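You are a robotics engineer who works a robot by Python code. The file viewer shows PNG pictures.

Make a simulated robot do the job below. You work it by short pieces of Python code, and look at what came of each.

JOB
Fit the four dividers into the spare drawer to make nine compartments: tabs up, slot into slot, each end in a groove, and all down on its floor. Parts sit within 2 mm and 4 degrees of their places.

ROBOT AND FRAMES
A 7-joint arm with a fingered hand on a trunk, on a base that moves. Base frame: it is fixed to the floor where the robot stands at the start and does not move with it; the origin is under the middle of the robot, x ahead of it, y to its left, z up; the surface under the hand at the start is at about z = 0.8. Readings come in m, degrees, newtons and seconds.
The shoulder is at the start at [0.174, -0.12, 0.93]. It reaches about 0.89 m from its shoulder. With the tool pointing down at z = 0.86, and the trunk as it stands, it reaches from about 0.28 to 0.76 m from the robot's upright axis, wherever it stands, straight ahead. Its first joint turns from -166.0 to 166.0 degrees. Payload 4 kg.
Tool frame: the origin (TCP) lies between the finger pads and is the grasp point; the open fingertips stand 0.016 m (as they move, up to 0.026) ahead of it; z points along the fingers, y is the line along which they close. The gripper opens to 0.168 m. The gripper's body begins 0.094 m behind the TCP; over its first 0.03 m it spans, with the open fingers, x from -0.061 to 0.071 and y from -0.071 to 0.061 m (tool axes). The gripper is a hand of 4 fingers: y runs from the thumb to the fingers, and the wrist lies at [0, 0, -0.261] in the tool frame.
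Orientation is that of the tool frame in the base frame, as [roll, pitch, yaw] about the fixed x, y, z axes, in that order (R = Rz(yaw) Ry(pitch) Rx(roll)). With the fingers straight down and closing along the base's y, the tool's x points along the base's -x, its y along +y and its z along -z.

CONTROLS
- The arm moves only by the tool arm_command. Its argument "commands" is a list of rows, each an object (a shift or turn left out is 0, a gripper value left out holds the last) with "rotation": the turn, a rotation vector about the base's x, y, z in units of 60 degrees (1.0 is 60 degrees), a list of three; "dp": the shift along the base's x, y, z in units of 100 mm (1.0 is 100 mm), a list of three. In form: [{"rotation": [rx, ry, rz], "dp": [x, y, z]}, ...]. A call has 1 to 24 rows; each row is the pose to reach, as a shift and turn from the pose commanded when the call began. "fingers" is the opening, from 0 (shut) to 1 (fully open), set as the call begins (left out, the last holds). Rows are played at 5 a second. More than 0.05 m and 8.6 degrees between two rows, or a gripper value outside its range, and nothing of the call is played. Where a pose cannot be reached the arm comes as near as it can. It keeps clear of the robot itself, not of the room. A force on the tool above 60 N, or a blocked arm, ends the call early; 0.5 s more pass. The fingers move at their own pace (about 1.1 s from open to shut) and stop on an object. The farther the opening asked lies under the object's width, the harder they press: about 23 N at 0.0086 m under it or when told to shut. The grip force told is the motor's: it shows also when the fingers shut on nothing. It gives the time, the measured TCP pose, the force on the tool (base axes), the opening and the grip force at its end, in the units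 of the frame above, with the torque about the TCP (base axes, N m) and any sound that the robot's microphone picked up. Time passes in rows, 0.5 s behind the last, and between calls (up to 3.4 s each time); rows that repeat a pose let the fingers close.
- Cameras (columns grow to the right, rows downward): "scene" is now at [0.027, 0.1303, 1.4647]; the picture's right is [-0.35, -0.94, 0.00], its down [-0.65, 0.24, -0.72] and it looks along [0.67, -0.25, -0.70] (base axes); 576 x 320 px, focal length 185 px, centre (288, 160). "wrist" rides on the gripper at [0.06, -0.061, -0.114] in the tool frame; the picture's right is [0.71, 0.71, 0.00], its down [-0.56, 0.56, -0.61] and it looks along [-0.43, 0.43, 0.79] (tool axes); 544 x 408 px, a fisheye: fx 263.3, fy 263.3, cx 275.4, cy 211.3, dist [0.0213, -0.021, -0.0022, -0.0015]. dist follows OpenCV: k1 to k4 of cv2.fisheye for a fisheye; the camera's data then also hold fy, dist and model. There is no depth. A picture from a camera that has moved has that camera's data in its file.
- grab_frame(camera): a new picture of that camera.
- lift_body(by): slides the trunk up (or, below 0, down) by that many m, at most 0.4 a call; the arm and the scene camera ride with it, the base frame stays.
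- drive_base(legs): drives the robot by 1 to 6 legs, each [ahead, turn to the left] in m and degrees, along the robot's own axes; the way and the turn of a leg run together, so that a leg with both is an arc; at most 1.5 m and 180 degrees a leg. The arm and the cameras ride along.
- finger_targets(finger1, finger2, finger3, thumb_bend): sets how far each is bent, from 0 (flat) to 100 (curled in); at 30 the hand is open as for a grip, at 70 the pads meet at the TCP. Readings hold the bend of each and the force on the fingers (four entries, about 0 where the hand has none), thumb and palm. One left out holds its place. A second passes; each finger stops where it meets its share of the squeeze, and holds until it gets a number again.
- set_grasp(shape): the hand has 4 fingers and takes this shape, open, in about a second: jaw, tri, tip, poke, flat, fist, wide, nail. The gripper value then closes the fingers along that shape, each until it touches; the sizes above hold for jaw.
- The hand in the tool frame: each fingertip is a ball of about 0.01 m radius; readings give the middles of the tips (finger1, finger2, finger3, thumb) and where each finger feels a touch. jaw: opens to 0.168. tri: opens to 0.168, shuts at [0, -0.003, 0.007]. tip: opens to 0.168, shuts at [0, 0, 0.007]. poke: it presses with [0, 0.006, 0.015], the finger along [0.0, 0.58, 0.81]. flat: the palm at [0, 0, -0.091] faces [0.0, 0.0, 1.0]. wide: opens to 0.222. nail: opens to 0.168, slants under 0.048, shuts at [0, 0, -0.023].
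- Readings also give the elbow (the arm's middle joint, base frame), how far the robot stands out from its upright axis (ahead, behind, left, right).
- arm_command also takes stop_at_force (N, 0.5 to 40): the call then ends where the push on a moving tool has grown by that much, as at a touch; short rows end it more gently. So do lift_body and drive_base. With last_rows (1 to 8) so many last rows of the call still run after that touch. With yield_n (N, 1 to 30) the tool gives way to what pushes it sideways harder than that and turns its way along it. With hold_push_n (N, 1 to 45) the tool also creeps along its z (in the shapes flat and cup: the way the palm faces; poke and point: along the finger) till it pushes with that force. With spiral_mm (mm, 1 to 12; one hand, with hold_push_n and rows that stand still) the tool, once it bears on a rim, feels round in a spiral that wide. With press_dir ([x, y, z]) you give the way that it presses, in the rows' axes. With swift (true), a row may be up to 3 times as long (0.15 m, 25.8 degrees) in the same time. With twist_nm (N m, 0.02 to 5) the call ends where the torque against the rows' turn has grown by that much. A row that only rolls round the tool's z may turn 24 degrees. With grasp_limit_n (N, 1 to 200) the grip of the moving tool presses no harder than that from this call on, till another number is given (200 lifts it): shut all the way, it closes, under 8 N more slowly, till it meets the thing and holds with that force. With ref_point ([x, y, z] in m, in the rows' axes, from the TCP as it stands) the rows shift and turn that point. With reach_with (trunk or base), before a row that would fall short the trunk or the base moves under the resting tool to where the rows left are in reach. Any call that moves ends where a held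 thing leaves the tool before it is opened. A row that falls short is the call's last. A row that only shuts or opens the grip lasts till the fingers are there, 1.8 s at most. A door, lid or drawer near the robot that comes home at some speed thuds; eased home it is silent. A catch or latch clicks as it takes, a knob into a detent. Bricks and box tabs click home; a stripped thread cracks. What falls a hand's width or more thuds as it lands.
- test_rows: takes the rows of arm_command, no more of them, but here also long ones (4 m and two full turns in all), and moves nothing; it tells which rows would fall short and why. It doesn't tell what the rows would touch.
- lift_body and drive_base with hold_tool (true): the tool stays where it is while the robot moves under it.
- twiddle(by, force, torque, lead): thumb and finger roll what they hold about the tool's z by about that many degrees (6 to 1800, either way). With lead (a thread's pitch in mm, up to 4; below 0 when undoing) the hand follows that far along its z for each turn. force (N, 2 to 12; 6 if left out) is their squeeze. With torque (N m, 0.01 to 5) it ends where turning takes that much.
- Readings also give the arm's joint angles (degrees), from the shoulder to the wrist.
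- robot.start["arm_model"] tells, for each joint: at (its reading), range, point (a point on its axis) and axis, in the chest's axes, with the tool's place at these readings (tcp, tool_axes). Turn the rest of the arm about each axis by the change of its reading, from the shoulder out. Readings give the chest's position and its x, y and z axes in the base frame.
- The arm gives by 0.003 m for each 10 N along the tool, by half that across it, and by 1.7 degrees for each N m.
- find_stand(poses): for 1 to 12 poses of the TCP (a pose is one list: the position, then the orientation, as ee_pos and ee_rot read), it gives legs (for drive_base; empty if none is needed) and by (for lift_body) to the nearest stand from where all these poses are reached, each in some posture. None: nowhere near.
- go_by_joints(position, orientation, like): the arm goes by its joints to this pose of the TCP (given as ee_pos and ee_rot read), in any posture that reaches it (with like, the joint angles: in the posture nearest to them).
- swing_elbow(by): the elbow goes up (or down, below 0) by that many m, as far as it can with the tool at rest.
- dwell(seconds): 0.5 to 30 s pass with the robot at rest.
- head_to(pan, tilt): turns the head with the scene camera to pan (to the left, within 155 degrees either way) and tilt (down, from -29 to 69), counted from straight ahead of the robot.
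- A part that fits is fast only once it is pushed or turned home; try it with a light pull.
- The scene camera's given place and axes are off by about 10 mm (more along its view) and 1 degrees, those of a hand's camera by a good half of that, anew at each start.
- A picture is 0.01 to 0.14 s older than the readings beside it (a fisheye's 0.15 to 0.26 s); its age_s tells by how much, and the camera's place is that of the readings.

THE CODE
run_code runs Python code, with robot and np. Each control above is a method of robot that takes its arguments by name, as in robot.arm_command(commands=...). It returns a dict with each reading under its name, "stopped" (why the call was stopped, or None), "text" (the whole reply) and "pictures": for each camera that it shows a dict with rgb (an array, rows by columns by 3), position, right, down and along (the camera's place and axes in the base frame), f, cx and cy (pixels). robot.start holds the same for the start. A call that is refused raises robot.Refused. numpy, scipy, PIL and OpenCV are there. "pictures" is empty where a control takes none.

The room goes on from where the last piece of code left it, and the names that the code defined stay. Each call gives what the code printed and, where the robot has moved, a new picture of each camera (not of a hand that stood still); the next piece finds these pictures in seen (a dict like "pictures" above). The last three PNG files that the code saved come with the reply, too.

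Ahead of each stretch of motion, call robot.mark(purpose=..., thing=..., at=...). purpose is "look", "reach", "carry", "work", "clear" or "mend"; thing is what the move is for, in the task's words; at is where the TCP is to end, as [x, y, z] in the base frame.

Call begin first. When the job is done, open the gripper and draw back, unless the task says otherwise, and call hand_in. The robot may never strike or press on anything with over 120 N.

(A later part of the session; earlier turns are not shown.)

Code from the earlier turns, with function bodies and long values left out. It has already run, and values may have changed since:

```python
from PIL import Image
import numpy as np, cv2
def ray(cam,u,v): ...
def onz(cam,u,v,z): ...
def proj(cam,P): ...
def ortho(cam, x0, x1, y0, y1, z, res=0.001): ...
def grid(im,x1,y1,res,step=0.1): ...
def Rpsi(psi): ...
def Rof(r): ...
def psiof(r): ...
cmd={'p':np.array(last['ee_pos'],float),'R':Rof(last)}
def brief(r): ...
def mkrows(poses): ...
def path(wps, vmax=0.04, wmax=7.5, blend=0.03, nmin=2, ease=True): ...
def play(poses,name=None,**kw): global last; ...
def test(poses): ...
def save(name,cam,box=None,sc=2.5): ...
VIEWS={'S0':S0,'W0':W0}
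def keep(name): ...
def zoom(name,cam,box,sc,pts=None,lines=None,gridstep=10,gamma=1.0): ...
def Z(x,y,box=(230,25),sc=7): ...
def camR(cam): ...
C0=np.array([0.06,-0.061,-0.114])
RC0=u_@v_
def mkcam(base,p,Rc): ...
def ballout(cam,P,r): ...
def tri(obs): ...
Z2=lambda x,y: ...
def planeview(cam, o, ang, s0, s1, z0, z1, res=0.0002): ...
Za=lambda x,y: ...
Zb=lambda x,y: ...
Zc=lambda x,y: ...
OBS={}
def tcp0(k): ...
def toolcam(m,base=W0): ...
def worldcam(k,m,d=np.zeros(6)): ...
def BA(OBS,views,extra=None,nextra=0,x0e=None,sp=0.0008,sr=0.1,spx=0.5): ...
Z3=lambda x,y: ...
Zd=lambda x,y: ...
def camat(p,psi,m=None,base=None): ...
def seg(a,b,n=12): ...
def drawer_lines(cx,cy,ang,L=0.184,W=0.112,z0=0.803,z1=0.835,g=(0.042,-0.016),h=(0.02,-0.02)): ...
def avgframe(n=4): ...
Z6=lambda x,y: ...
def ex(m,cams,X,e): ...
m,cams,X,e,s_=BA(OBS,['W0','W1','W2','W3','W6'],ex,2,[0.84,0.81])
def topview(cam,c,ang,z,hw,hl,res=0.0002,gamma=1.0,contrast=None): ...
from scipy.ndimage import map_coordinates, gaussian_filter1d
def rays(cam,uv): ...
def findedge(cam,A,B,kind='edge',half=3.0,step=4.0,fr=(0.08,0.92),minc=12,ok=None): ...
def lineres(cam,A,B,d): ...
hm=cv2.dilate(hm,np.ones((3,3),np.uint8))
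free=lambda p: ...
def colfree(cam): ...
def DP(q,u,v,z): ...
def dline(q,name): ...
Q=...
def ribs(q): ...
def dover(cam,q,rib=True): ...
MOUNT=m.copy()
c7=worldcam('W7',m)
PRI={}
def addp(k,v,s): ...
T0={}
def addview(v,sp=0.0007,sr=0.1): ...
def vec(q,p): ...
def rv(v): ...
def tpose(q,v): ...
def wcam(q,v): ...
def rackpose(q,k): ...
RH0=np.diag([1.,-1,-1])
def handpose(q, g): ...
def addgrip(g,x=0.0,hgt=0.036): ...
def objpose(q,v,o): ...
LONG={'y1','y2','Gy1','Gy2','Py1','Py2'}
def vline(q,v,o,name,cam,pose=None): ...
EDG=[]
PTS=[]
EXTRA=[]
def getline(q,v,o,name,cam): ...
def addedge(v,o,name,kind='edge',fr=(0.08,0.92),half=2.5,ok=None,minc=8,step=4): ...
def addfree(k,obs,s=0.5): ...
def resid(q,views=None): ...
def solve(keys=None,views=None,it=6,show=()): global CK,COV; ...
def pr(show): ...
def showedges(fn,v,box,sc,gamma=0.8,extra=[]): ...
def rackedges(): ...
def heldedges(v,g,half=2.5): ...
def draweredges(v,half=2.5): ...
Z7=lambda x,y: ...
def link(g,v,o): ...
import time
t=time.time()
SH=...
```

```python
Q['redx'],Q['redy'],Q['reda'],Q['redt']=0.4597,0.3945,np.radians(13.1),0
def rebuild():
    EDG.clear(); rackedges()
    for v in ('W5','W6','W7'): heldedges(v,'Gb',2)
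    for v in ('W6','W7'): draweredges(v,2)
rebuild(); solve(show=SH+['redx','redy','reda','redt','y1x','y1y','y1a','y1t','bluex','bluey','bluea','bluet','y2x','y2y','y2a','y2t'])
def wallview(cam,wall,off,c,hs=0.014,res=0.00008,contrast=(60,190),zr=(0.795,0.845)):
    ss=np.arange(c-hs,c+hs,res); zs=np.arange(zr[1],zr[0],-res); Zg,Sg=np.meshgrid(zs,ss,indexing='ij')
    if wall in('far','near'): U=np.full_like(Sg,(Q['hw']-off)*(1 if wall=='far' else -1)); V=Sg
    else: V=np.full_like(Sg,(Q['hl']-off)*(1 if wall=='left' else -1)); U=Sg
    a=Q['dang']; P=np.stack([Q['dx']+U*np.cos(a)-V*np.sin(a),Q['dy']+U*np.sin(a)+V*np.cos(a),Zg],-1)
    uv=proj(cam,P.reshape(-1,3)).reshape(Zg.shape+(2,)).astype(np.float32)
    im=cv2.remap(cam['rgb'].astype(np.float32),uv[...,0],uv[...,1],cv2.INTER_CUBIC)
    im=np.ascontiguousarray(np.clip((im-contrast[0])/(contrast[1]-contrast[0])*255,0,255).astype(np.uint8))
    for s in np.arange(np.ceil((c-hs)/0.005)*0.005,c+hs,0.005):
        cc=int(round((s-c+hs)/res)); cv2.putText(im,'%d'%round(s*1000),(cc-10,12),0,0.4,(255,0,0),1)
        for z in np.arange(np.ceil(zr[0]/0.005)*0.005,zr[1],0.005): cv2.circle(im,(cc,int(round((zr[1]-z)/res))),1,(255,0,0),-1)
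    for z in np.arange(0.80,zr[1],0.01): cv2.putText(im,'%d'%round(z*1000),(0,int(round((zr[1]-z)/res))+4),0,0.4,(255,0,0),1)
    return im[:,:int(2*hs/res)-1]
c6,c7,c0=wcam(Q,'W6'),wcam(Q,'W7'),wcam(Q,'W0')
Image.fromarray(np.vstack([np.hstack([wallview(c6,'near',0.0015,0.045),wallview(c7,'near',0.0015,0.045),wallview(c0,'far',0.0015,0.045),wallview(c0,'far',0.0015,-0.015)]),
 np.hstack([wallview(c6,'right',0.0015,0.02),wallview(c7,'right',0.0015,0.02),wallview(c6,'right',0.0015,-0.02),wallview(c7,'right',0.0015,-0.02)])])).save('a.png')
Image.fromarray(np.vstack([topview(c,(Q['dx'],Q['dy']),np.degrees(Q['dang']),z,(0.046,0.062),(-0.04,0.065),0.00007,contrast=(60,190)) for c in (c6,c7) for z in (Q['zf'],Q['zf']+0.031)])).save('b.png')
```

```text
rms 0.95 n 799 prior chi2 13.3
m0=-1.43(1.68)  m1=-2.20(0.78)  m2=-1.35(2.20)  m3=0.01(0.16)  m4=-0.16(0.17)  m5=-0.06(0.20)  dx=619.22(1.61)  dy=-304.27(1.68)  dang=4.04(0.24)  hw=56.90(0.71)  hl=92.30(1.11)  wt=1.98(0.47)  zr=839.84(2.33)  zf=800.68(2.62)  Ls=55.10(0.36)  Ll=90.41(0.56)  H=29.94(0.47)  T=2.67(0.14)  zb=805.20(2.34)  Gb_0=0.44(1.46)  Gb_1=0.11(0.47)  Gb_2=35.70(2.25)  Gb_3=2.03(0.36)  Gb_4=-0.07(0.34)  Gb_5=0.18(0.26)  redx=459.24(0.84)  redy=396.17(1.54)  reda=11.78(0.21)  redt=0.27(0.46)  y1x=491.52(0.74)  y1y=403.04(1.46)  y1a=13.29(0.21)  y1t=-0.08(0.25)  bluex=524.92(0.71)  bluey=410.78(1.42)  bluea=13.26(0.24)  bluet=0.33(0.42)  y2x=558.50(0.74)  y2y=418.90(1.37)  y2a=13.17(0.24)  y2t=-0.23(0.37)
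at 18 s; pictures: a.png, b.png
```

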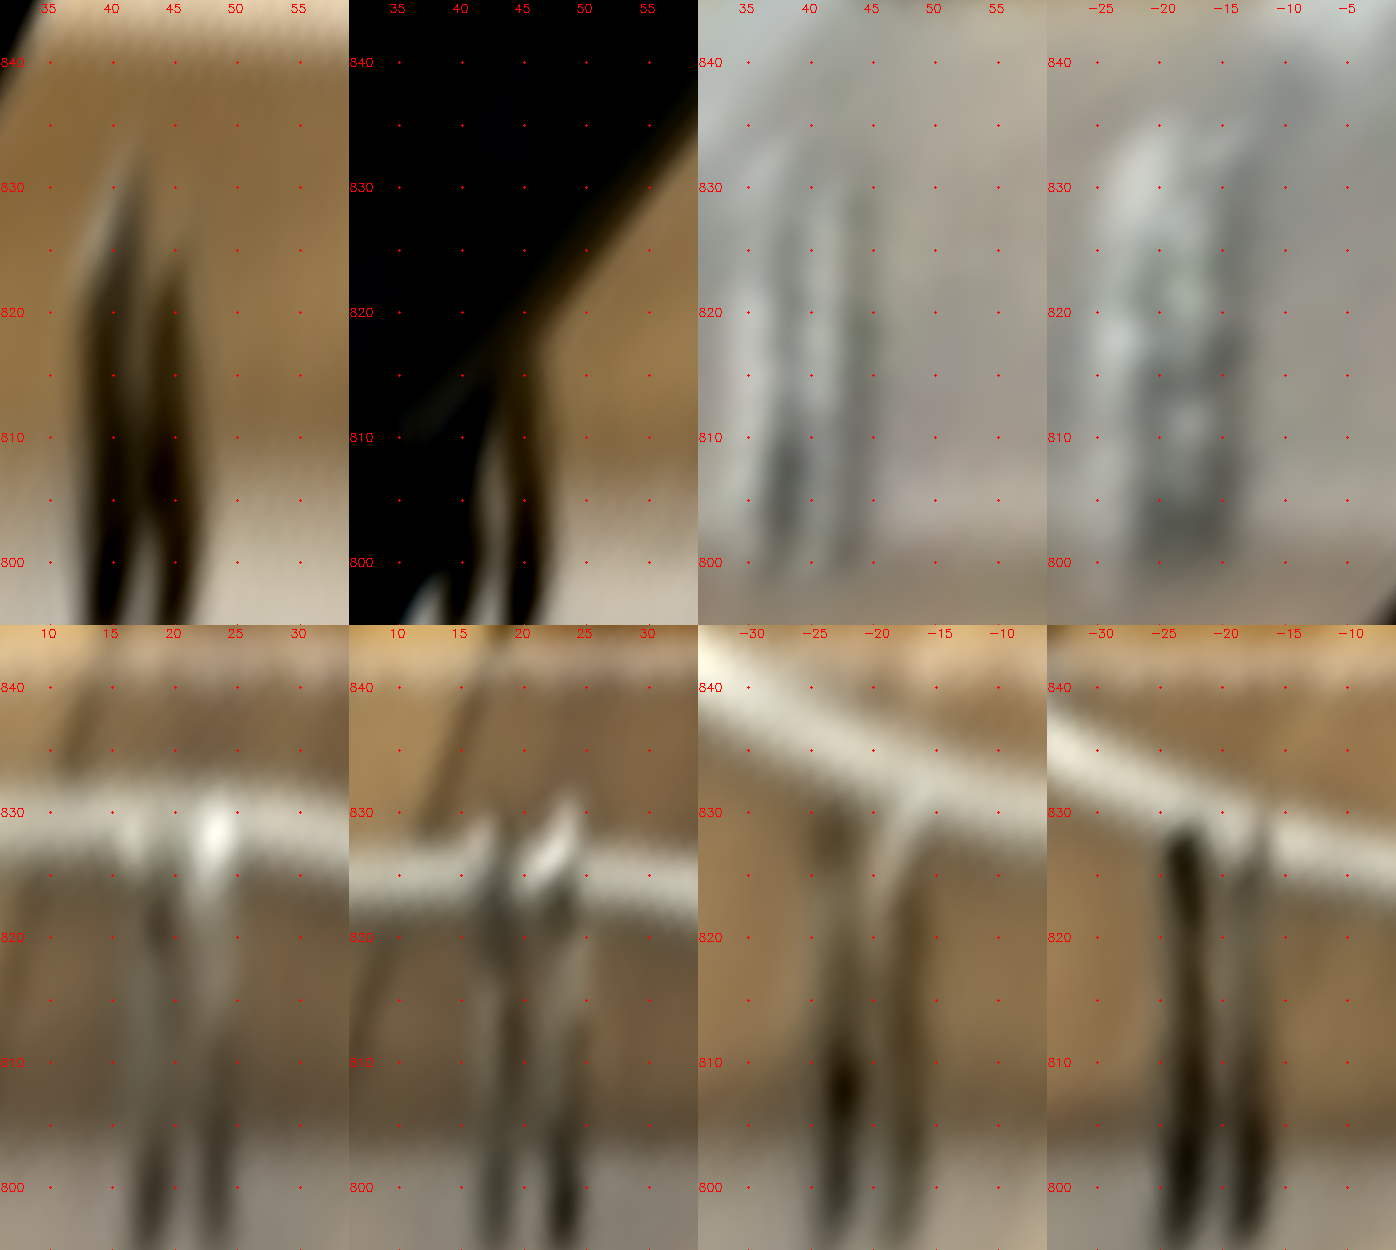

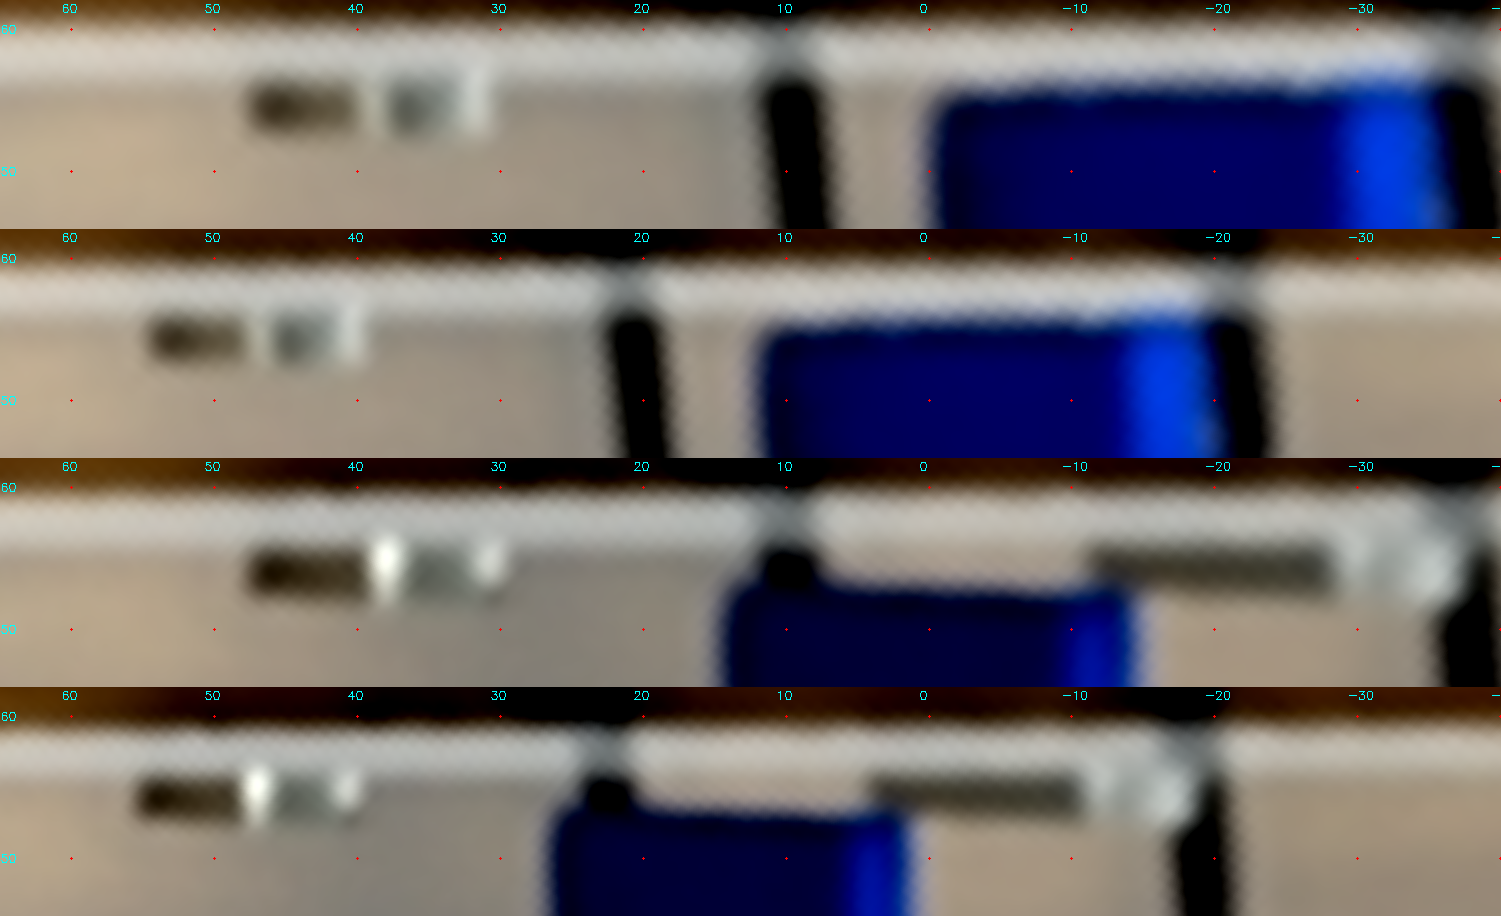

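```python
def divview(v,o,res=0.00014,side=None,gamma=0.65,xr=None):
    cam=wcam(Q,v); p,R=objpose(Q,v,o); s=1 if (R.T@(cam['position']-p))[1]>0 else -1
    xr=xr or (-0.1,0.1)
    xs=np.arange(xr[1],xr[0],-res); zs=np.arange(0.046,-0.003,-res); Zg,Xg=np.meshgrid(zs,xs,indexing='ij')
    P=p+np.stack([Xg,np.full_like(Xg,s*Q['T']/2 if side is None else side),Zg],-1)@R.T
    uv=proj(cam,P.reshape(-1,3)).reshape(Zg.shape+(2,)).astype(np.float32)
    im=cv2.remap(cam['rgb'].astype(np.float32),uv[...,0],uv[...,1],cv2.INTER_CUBIC)
    im=np.ascontiguousarray((np.clip(im/255.,0,1)**gamma*255).astype(np.uint8))
    for x in np.arange(np.ceil(xr[0]/0.01)*0.01,xr[1],0.01):
        c=int(round((xr[1]-x)/res)); cv2.putText(im,'%d'%round(x*1000),(c-10,12),0,0.4,(0,255,255),1)
        for z in (0,0.01,0.02,0.03,0.04): cv2.circle(im,(c,int(round((0.046-z)/res))),1,(0,255,255),-1)
    cv2.putText(im,v+' '+o,(5,40),0,0.5,(255,255,255),1)
    return im
Image.fromarray(np.vstack([divview(v,'y2',side=0) for v in ('W1','W2','W3','W4')])).save('a.png')
Image.fromarray(np.vstack([divview('W1','y1',side=0),divview('W4','y1',side=0),divview('W1','red',side=0),divview('W7','Gb',side=0)])).save('b.png')
```

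```text
at 18 s; pictures: a.png, b.png
```

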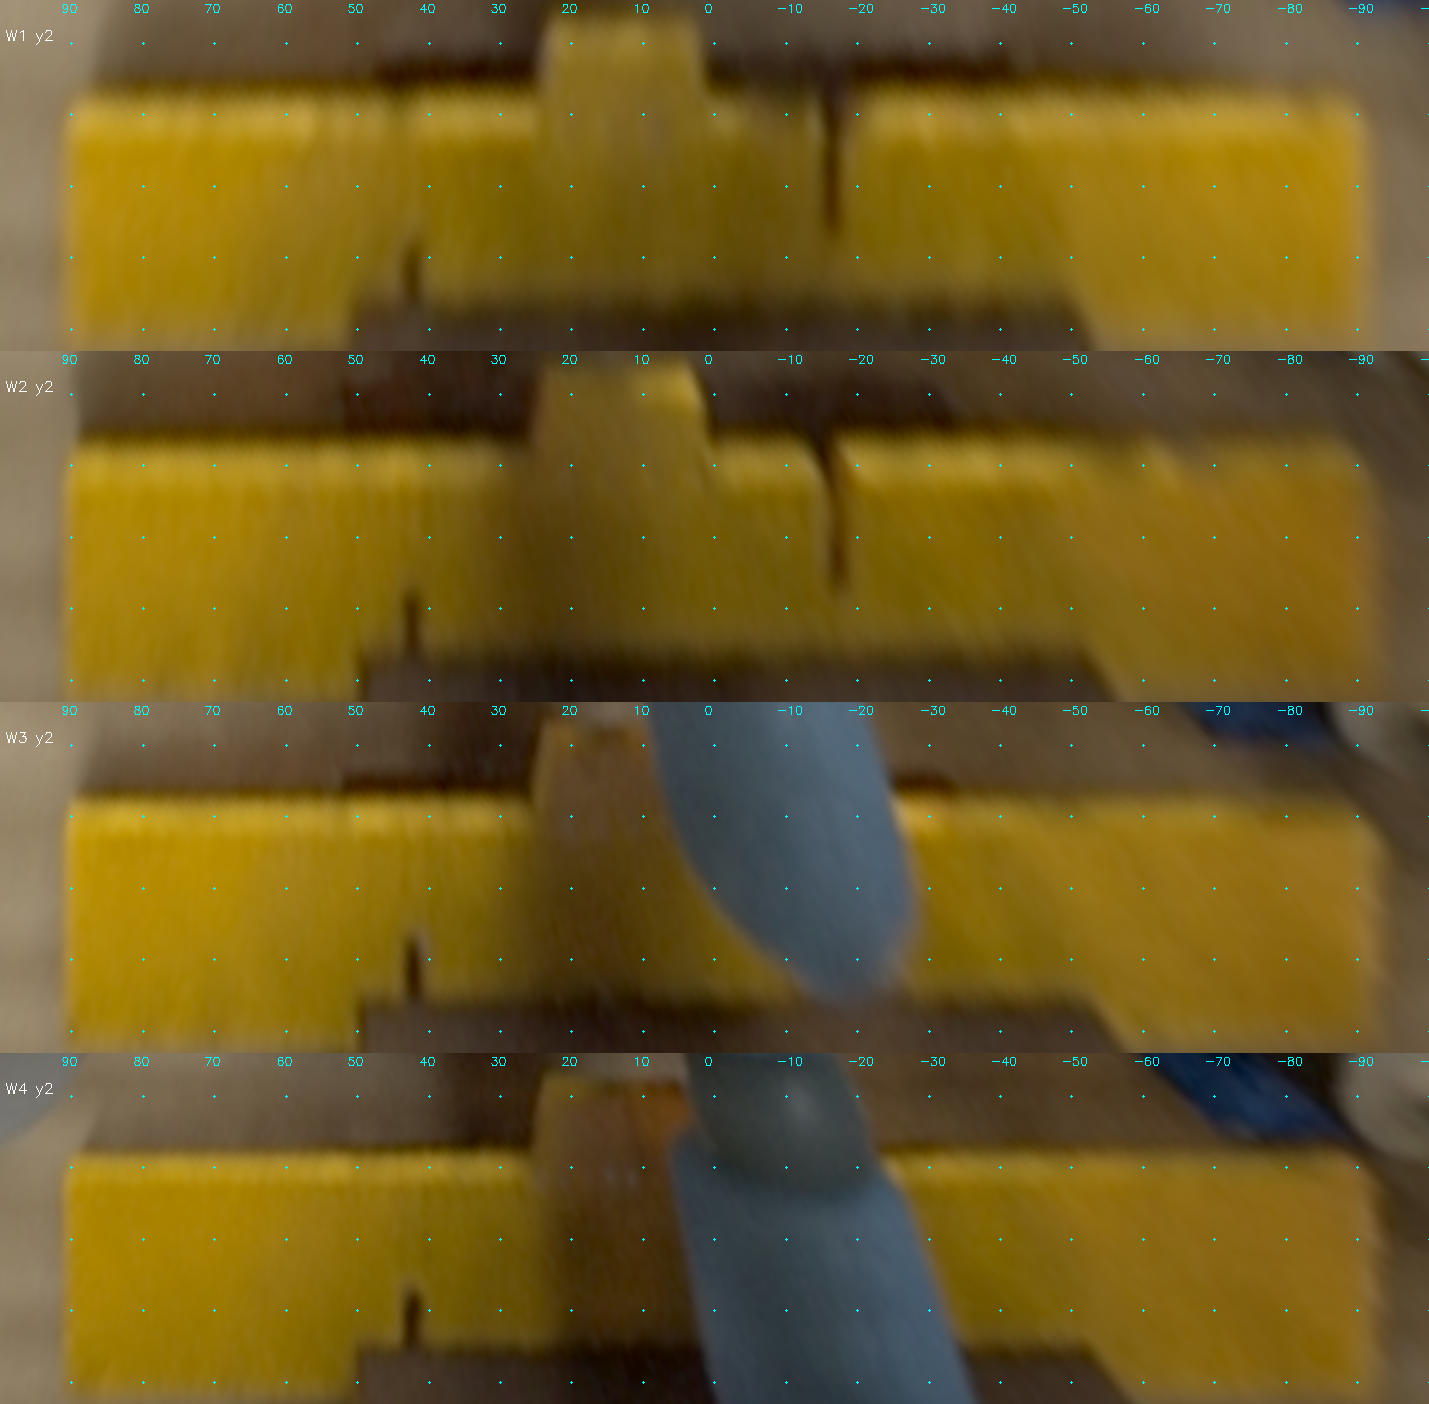

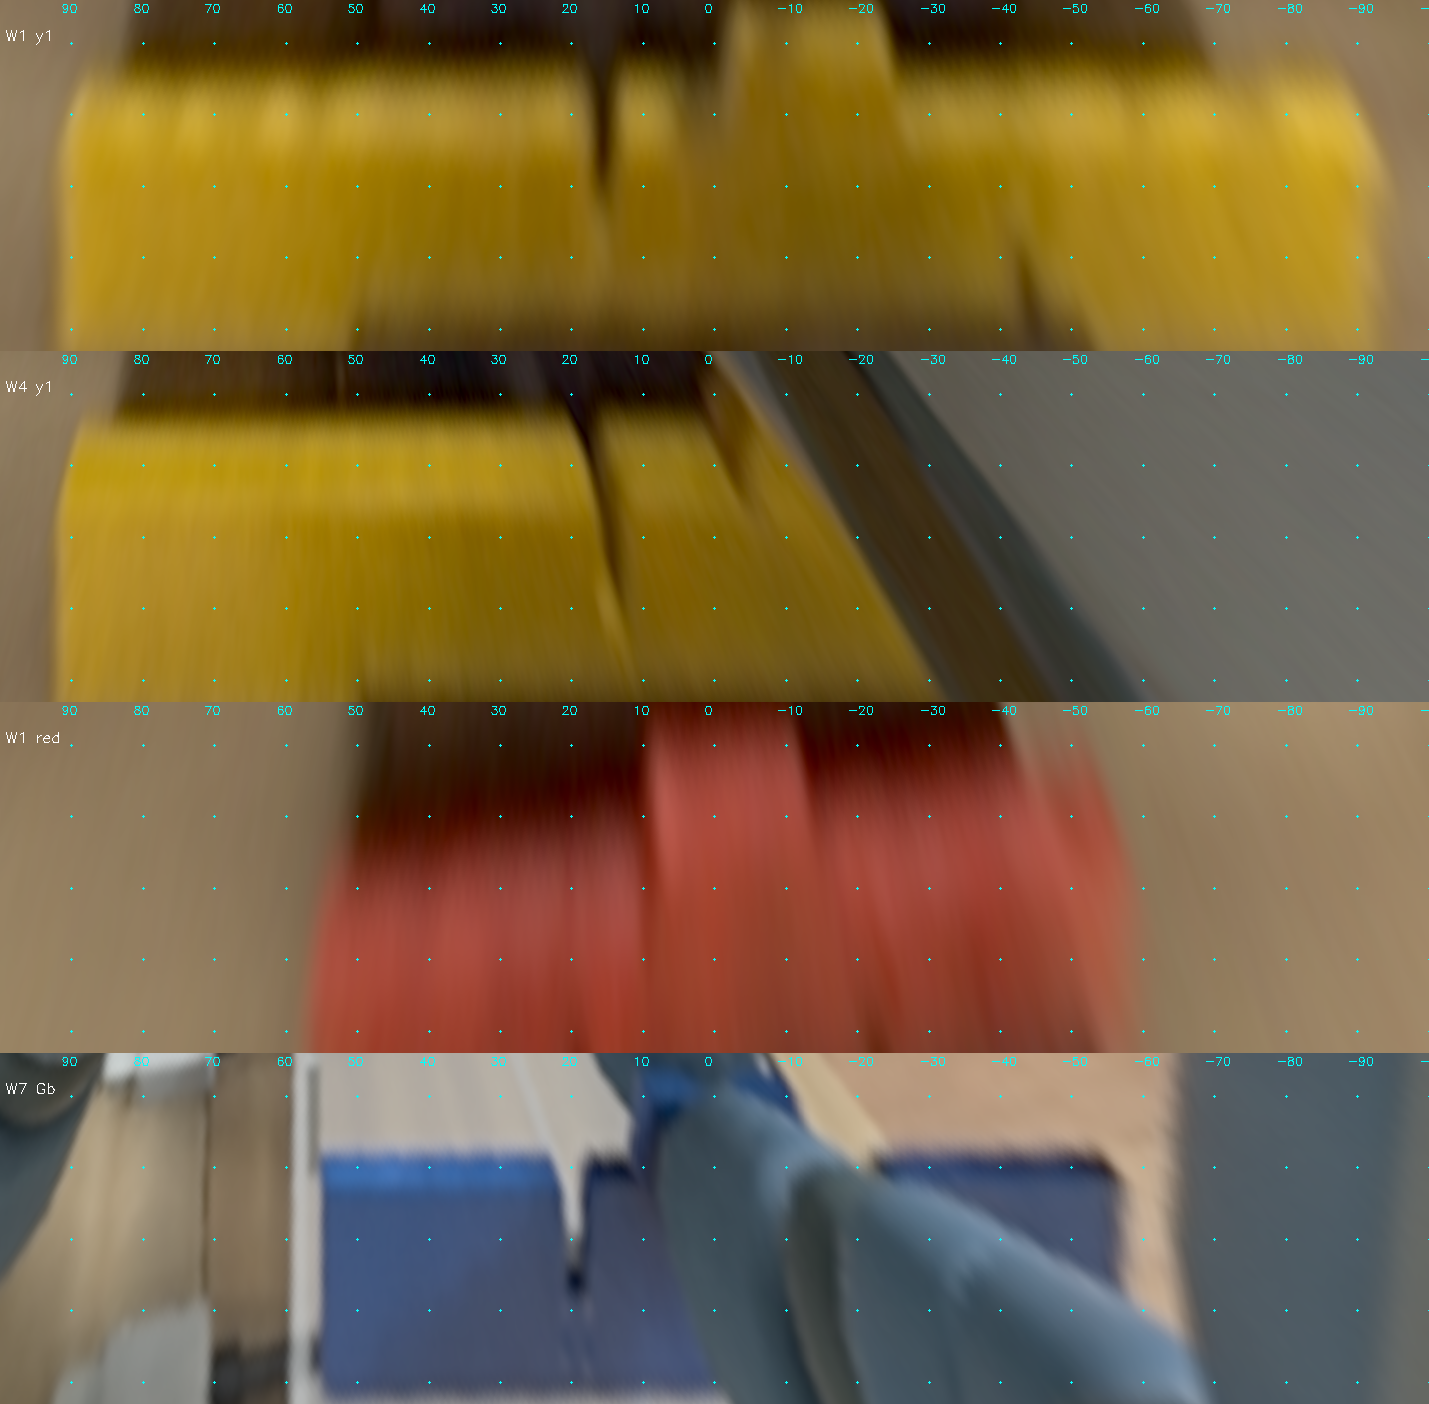

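```python
addp('cl',0.0008,0.0005)
EXTRA.append(lambda q:np.array([q['hw']-q['Ls']-q['cl'],q['hl']-q['Ll']-q['cl']])/0.0003)
Q['g1']=0.0425; Q['g2']=-0.0163; PRI['g1']=(0.0424,0.0003); PRI['g2']=(-0.0163,0.0003); PRI['h']=(0.0201,0.0003); Q['gw']=0.0018; PRI['gw']=(0.0018,0.0001); Q['zt']=0.829;PRI['zt']=(0.829,0.005); Q['rd']=0.0035; PRI['rd']=(0.0035,0.0001)
Q['redx'],Q['redy'],Q['reda'],Q['redt']=0.4580,0.3950,np.radians(13.2),0; PRI['redx']=(0.458,0.002); PRI['reda']=(np.radians(13.2),0.005)
rebuild(); solve(show=SH+['cl','redx','redy','reda'])
def want(g,u,v,zb,yaw):
    # tool pose that puts the held divider's lower middle at drawer (u,v,zb), its X at drawer angle + yaw
    a=Q['dang']+np.radians(yaw); Rd=rv([0,0,a]); pd=DP(Q,u,v,zb); h,Hh=handpose(Q,g)
    R=Rd@Hh.T; return pd-R@h,R
def indrawer(v,g,yaw=0):
    p,R=objpose(Q,v,g); Rd=rv([0,0,Q['dang']]); d=Rd.T@(p-np.array([Q['dx'],Q['dy'],Q['zf']]))
    w=np.degrees(cv2.Rodrigues(Rd.T@R@rv([0,0,np.radians(yaw)]).T)[0].ravel())
    print(v,g,'in drawer u,v,z mm',(d*1e3).round(2),'rot about u,v,z deg',w.round(2)); return d,w
def corr(v,p,R):
    pa,Ra=tpose(Q,v); return p+(cmd['p']-pa),R@Ra.T@cmd['R']
indrawer('W7','Gb')
print(tpose(Q,'W7')[0],cmd['p'])
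p,R=corr('W7',*want('Gb',0,Q['g1'],Q['zr']+0.003,0)); print(p,R.round(4))
r=play(path([(p,R)],vmax=0.018),'A9')
keep('8'); VIEWS['W8']=avgframe(6); addview('W8')
zoom('w.png',VIEWS['W8'],(170,25,450,285),5.3,gamma=0.9);
```

```text
rms 0.531 n 801 prior chi2 13.9
m0=-1.02(1.60)  m1=-2.03(0.74)  m2=-0.67(2.05)  m3=0.07(0.16)  m4=-0.23(0.15)  m5=0.03(0.18)  dx=619.94(1.49)  dy=-303.26(1.03)  dang=3.94(0.21)  hw=56.38(0.47)  hl=91.57(0.66)  wt=2.13(0.45)  zr=840.69(2.00)  zf=801.89(2.12)  Ls=55.04(0.33)  Ll=90.49(0.51)  H=29.92(0.45)  T=2.76(0.13)  zb=804.32(1.97)  Gb_0=0.90(1.40)  Gb_1=0.12(0.46)  Gb_2=36.54(1.93)  Gb_3=1.93(0.36)  Gb_4=-0.10(0.34)  Gb_5=0.33(0.23)  cl=1.13(0.42)  redx=458.23(0.76)  redy=395.03(1.44)  reda=13.32(0.17)
W7 Gb in drawer u,v,z mm [-1.4  44.65 82.12] rot about u,v,z deg [ 1.83 -0.18  0.28]
[ 0.61450025 -0.25993182  0.92652221] [ 0.615  -0.2605  0.925 ]
[ 0.61659001 -0.26127924  0.88469149] [[ 0.9975  0.0701 -0.0011]
 [ 0.07   -0.997  -0.0321]
 [-0.0033  0.032  -0.9995]]
t 19.0 stop None pos [0.617, -0.2607, 0.8853] psi -85.90 zax [ 0.0042 -0.0347 -0.9994] F [-0.6, -1.1, -0.6] M [0.01, -0.03, 0.06] gap 0.0 ff 23.2 q [21.6, 3.2, 30.6, 80.7, 4.1, 67.7, 57.3]
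at 19 s; pictures: scene, wrist, w.png
```

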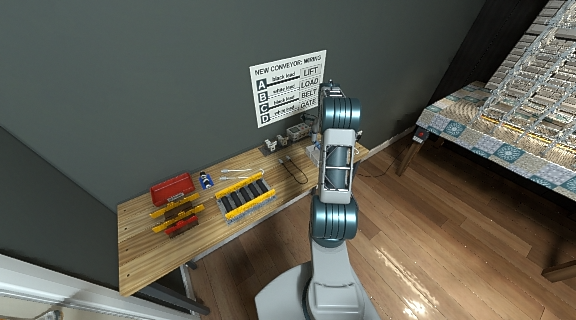

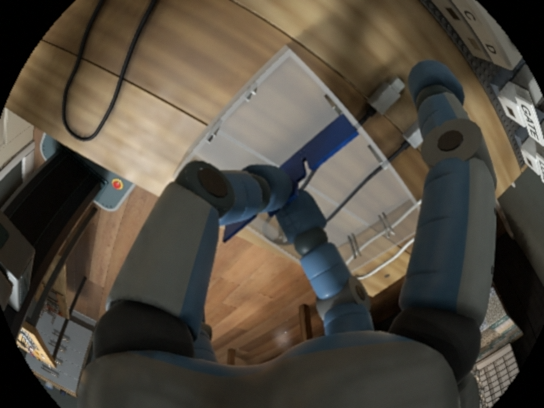

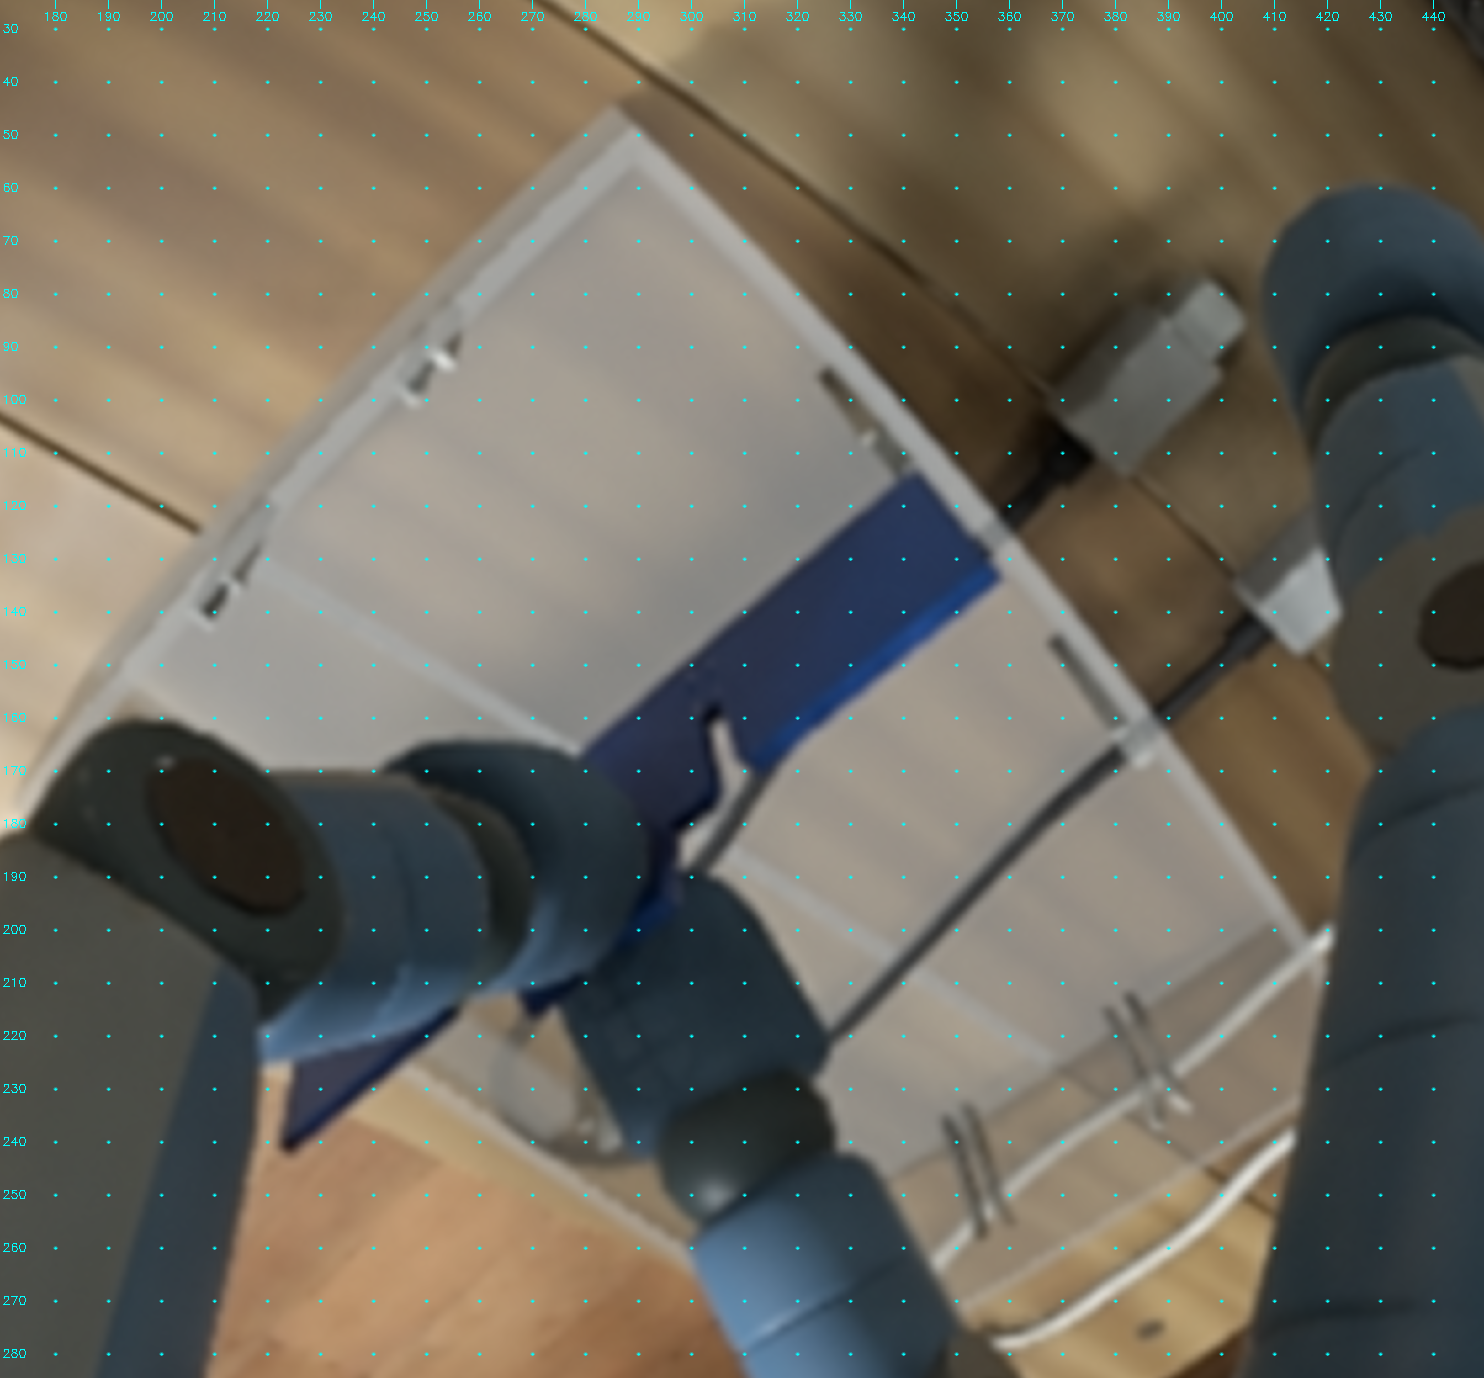

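```python
_dline=dline
def dline(q,name):
    if isinstance(name,tuple):
        wall,key,sg,e_=name; c=q[key]*sg+e_*q['rp']+q['rb']
        if wall in('far','near'):
            u=(q['hw']-q['rd']/2)*(1 if wall=='far' else -1); return DP(q,u,c,q['zf']),DP(q,u,c,q['zf']+0.022)
        v=(q['hl']-q['rd']/2)*(1 if wall=='left' else -1); return DP(q,c,v,q['zf']),DP(q,c,v,q['zf']+0.022)
    return _dline(q,name)
addp('rp',0.0026,0.0003); addp('rb',0.0002,0.0003); addp('rt',0.0031,0.0004); addp('ro',0.0034,0.0004)
def ribedges(v,which,half=1.3):
    return [addedge(v,'D',w+(e_,),'dark',fr=(0.0,0.6),half=half,ok=free,minc=5,step=3) for w in which for e_ in (1,-1)]
RW=[('right','h',1),('right','h',-1)]
def rebuild():
    EDG.clear(); rackedges()
    for v in ('W5','W6','W7','W8'): heldedges(v,'Gb',2)
    for v in ('W6','W7','W8'): draweredges(v,2.5)
rebuild()
Z8=Z7
for k,uv in (('screw',Z8(1150,1329)),('bp2',Z8(1298,656)),('bp1',Z8(1128,476))):
    PTS.append(('W8',(lambda q,k=k:np.array([q['%s#%d'%(k,i)] for i in range(3)])),np.array(uv),0.4,k))
solve(show=SH+['cl'],it=3)
rebuild()
for v in ('W6','W7','W8'): print(ribedges(v,RW))
print(ribedges('W6',[('near','g1',1)]))
solve(show=SH+['cl','g1','h','rp','rb'],it=4)
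indrawer('W8','Gb')
c8=wcam(Q,'W8')
showedges('a.png','W8',(170,25,450,285),5,extra=[proj(c8,l) for l in ribs(Q)])
Image.fromarray(np.vstack([topview(c,(Q['dx'],Q['dy']),np.degrees(Q['dang']),z,(0.046,0.062),(-0.04,0.065),0.00007,contrast=(60,190)) for c in (wcam(Q,'W7'),c8) for z in (Q['zf'],Q['zf']+0.028)])).save('b.png')
```

```text
rms 0.573 n 928 prior chi2 15.8
m0=-1.17(1.58)  m1=-1.85(0.72)  m2=-0.45(2.00)  m3=0.09(0.15)  m4=-0.24(0.15)  m5=0.03(0.17)  dx=620.40(1.45)  dy=-303.01(0.91)  dang=3.99(0.19)  hw=56.31(0.43)  hl=91.41(0.60)  wt=2.04(0.44)  zr=841.03(1.93)  zf=802.01(2.02)  Ls=55.01(0.32)  Ll=90.40(0.49)  H=29.87(0.45)  T=2.77(0.13)  zb=804.20(1.96)  Gb_0=0.87(1.40)  Gb_1=0.12(0.46)  Gb_2=36.64(1.91)  Gb_3=1.76(0.34)  Gb_4=-0.12(0.31)  Gb_5=0.31(0.22)  cl=1.08(0.41)
[1, 1, 2, 2]
[1, 2, 2, 2]
[3, 3, 3, 3]
[2, 2]
rms 0.576 n 958 prior chi2 17.0
m0=-1.16(1.56)  m1=-1.99(0.71)  m2=-0.53(1.96)  m3=0.09(0.14)  m4=-0.19(0.15)  m5=0.09(0.17)  dx=620.60(1.44)  dy=-303.18(0.86)  dang=4.00(0.19)  hw=56.34(0.39)  hl=91.57(0.50)  wt=2.06(0.42)  zr=840.92(1.90)  zf=801.88(1.97)  Ls=55.03(0.31)  Ll=90.48(0.46)  H=29.89(0.44)  T=2.76(0.13)  zb=804.13(1.96)  Gb_0=0.93(1.39)  Gb_1=0.10(0.46)  Gb_2=36.65(1.91)  Gb_3=1.72(0.34)  Gb_4=-0.08(0.32)  Gb_5=0.33(0.22)  cl=1.13(0.39)  g1=42.20(0.25)  h=20.24(0.13)  rp=2.62(0.08)  rb=0.12(0.17)
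W8 Gb in drawer u,v,z mm [-0.36 42.8  40.44] rot about u,v,z deg [-0.18 -0.02 -0.24]
at 19 s; pictures: a.png, b.png
```

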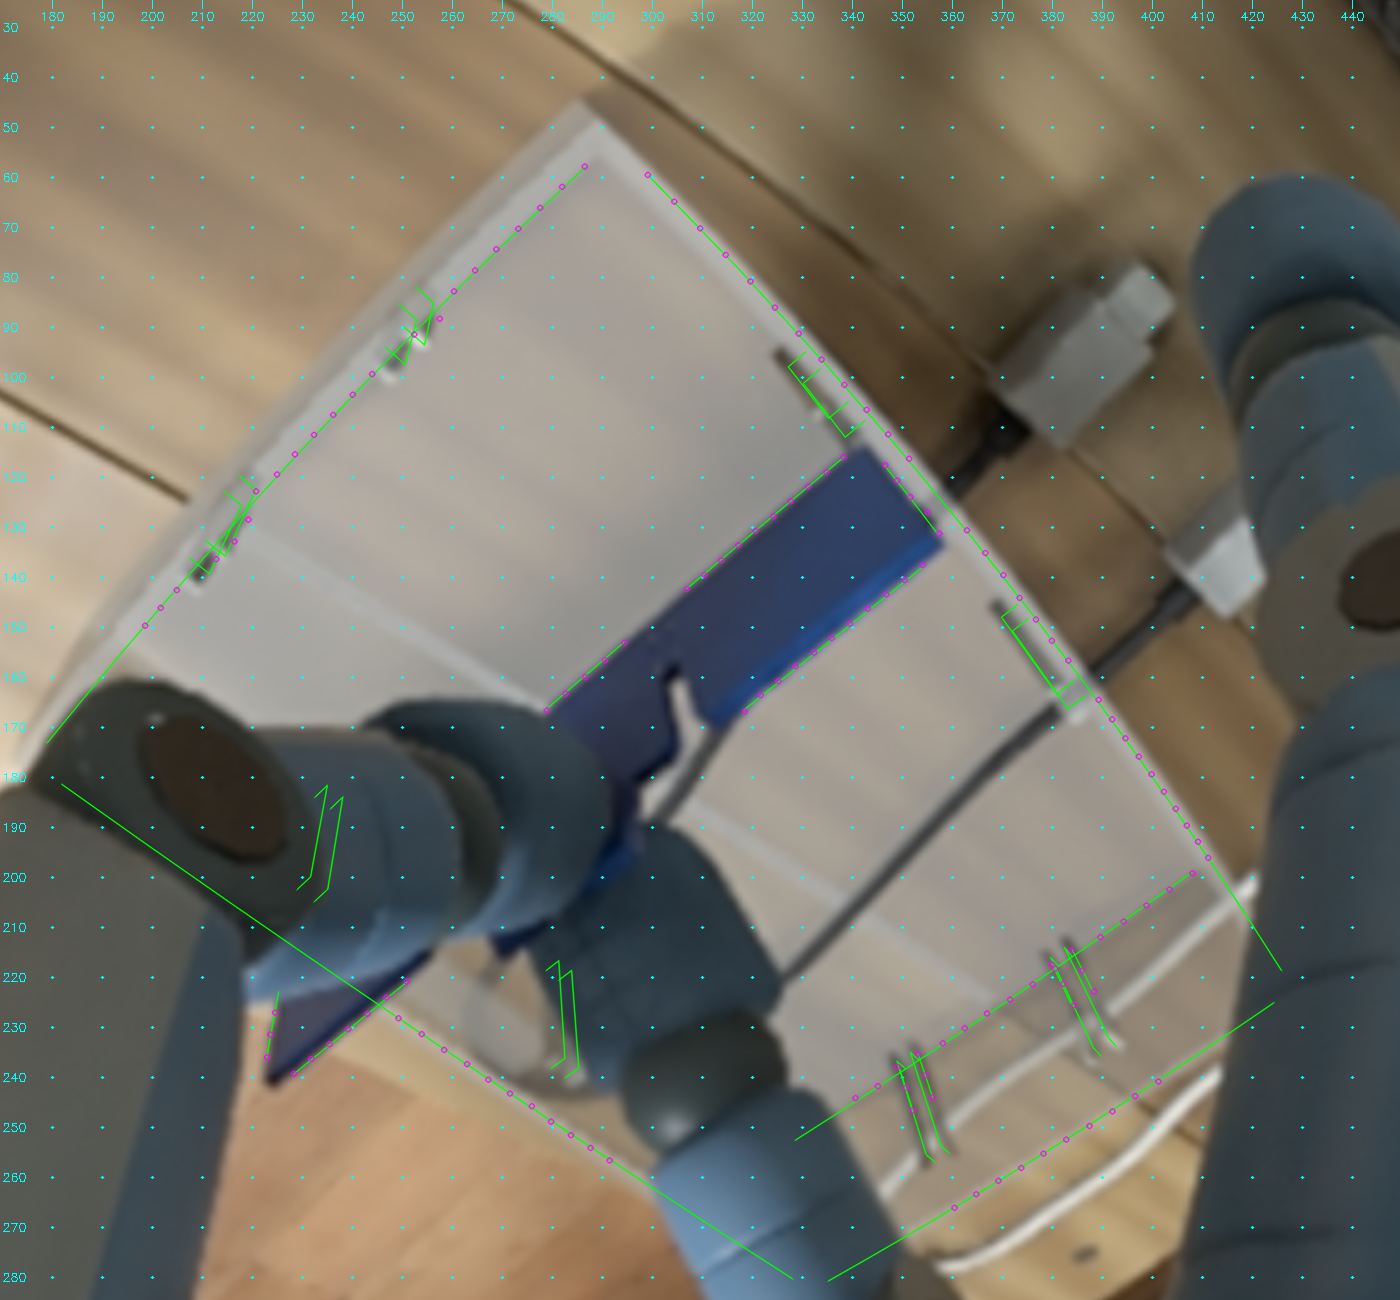

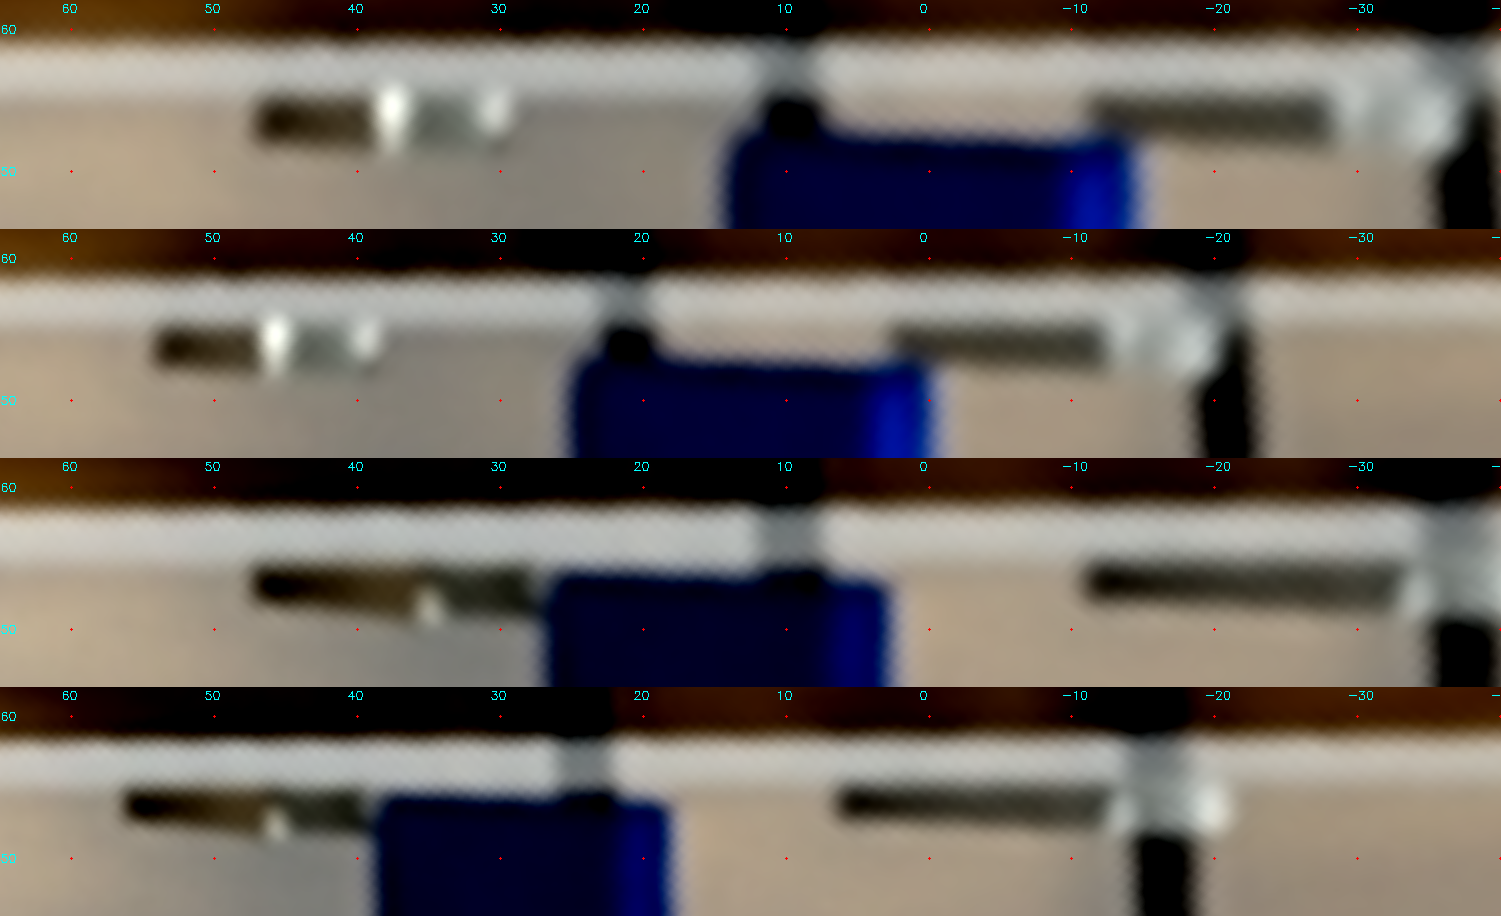

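```python
def profile(cam,z,urange,vrange,axis='u',res=0.0001):
    us=np.arange(*urange,res); vs=np.arange(*vrange,res if axis=='v' else 0.0005)
    if axis=='v': us=np.arange(*urange,0.0005)
    U,V=np.meshgrid(us,vs,indexing='ij'); a=Q['dang']
    P=np.stack([Q['dx']+U*np.cos(a)-V*np.sin(a),Q['dy']+U*np.sin(a)+V*np.cos(a),np.full_like(U,z)],-1)
    uv=proj(cam,P.reshape(-1,3)).reshape(U.shape+(2,)).astype(np.float32)
    im=cv2.remap(cam['rgb'].astype(np.float32),uv[...,0],uv[...,1],cv2.INTER_CUBIC)
    return (us,im.mean(1)) if axis=='u' else (vs,im.mean(0))
def plot(curves,W=700,H=300,title=''):
    im=np.full((H,W,3),255,np.uint8); x0=min(c[0][0] for c in curves); x1=max(c[0][-1] for c in curves)
    for x in np.arange(np.ceil(x0*1000),x1*1000):
        c=int((x/1000-x0)/(x1-x0)*W); cv2.line(im,(c,0),(c,H),(220,220,220),1); cv2.putText(im,'%d'%x,(c-8,H-5),0,0.35,(0,0,0),1)
    for (x,y),col in zip(curves,[(255,0,0),(0,150,0),(0,0,255),(0,0,0),(200,0,200)]):
        cv2.polylines(im,[np.stack([(x-x0)/(x1-x0)*W,H-y*H/200],1).astype(np.int32)],False,col,1,cv2.LINE_AA)
    cv2.putText(im,title,(5,15),0,0.5,(0,0,0),1); return im
cs=[wcam(Q,v) for v in ('W6','W7','W8')]
print([ (rv([0,0,Q['dang']]).T@(c['position']-np.array([Q['dx'],Q['dy'],0]))).round(4) for c in cs])
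f=lambda *a,**k:(lambda t:(t[0],t[1][:,2]))(profile(*a,**k))
A=plot([f(c,Q['zr'],(0.048,0.064),(0.06,0.085)) for c in cs],title='far v60-85')
B=plot([f(c,Q['zr'],(0.048,0.064),(-0.06,-0.035)) for c in cs],title='far v-60..-35')
C=plot([f(cs[0],Q['zr'],(-0.064,-0.048),(0.045,0.085)),f(cs[2],Q['zr'],(-0.064,-0.048),(0.005,0.02))],title='near')
D=plot([f(c,Q['zr'],(-0.01,0.02),(-0.1,-0.084),axis='v') for c in cs],title='right')
E=plot([f(c,Q['zr'],(0.028,0.05),(0.084,0.1),axis='v') for c in cs],title='left')
t=profile(cs[2],Q['zr']+0.01,(0.048,0.064),(0.034,0.044)); G=plot([(t[0],t[1][:,0]),(t[0],t[1][:,2])],title='divider end W8')
Image.fromarray(np.vstack([np.hstack([A,B]),np.hstack([C,D]),np.hstack([E,G])])).save('a.png')
```

```text
[array([0.0517, 0.1123, 1.0904]), array([0.055 , 0.1074, 1.0414]), array([0.0572, 0.1101, 0.9974])]
at 19 s; pictures: a.png
```

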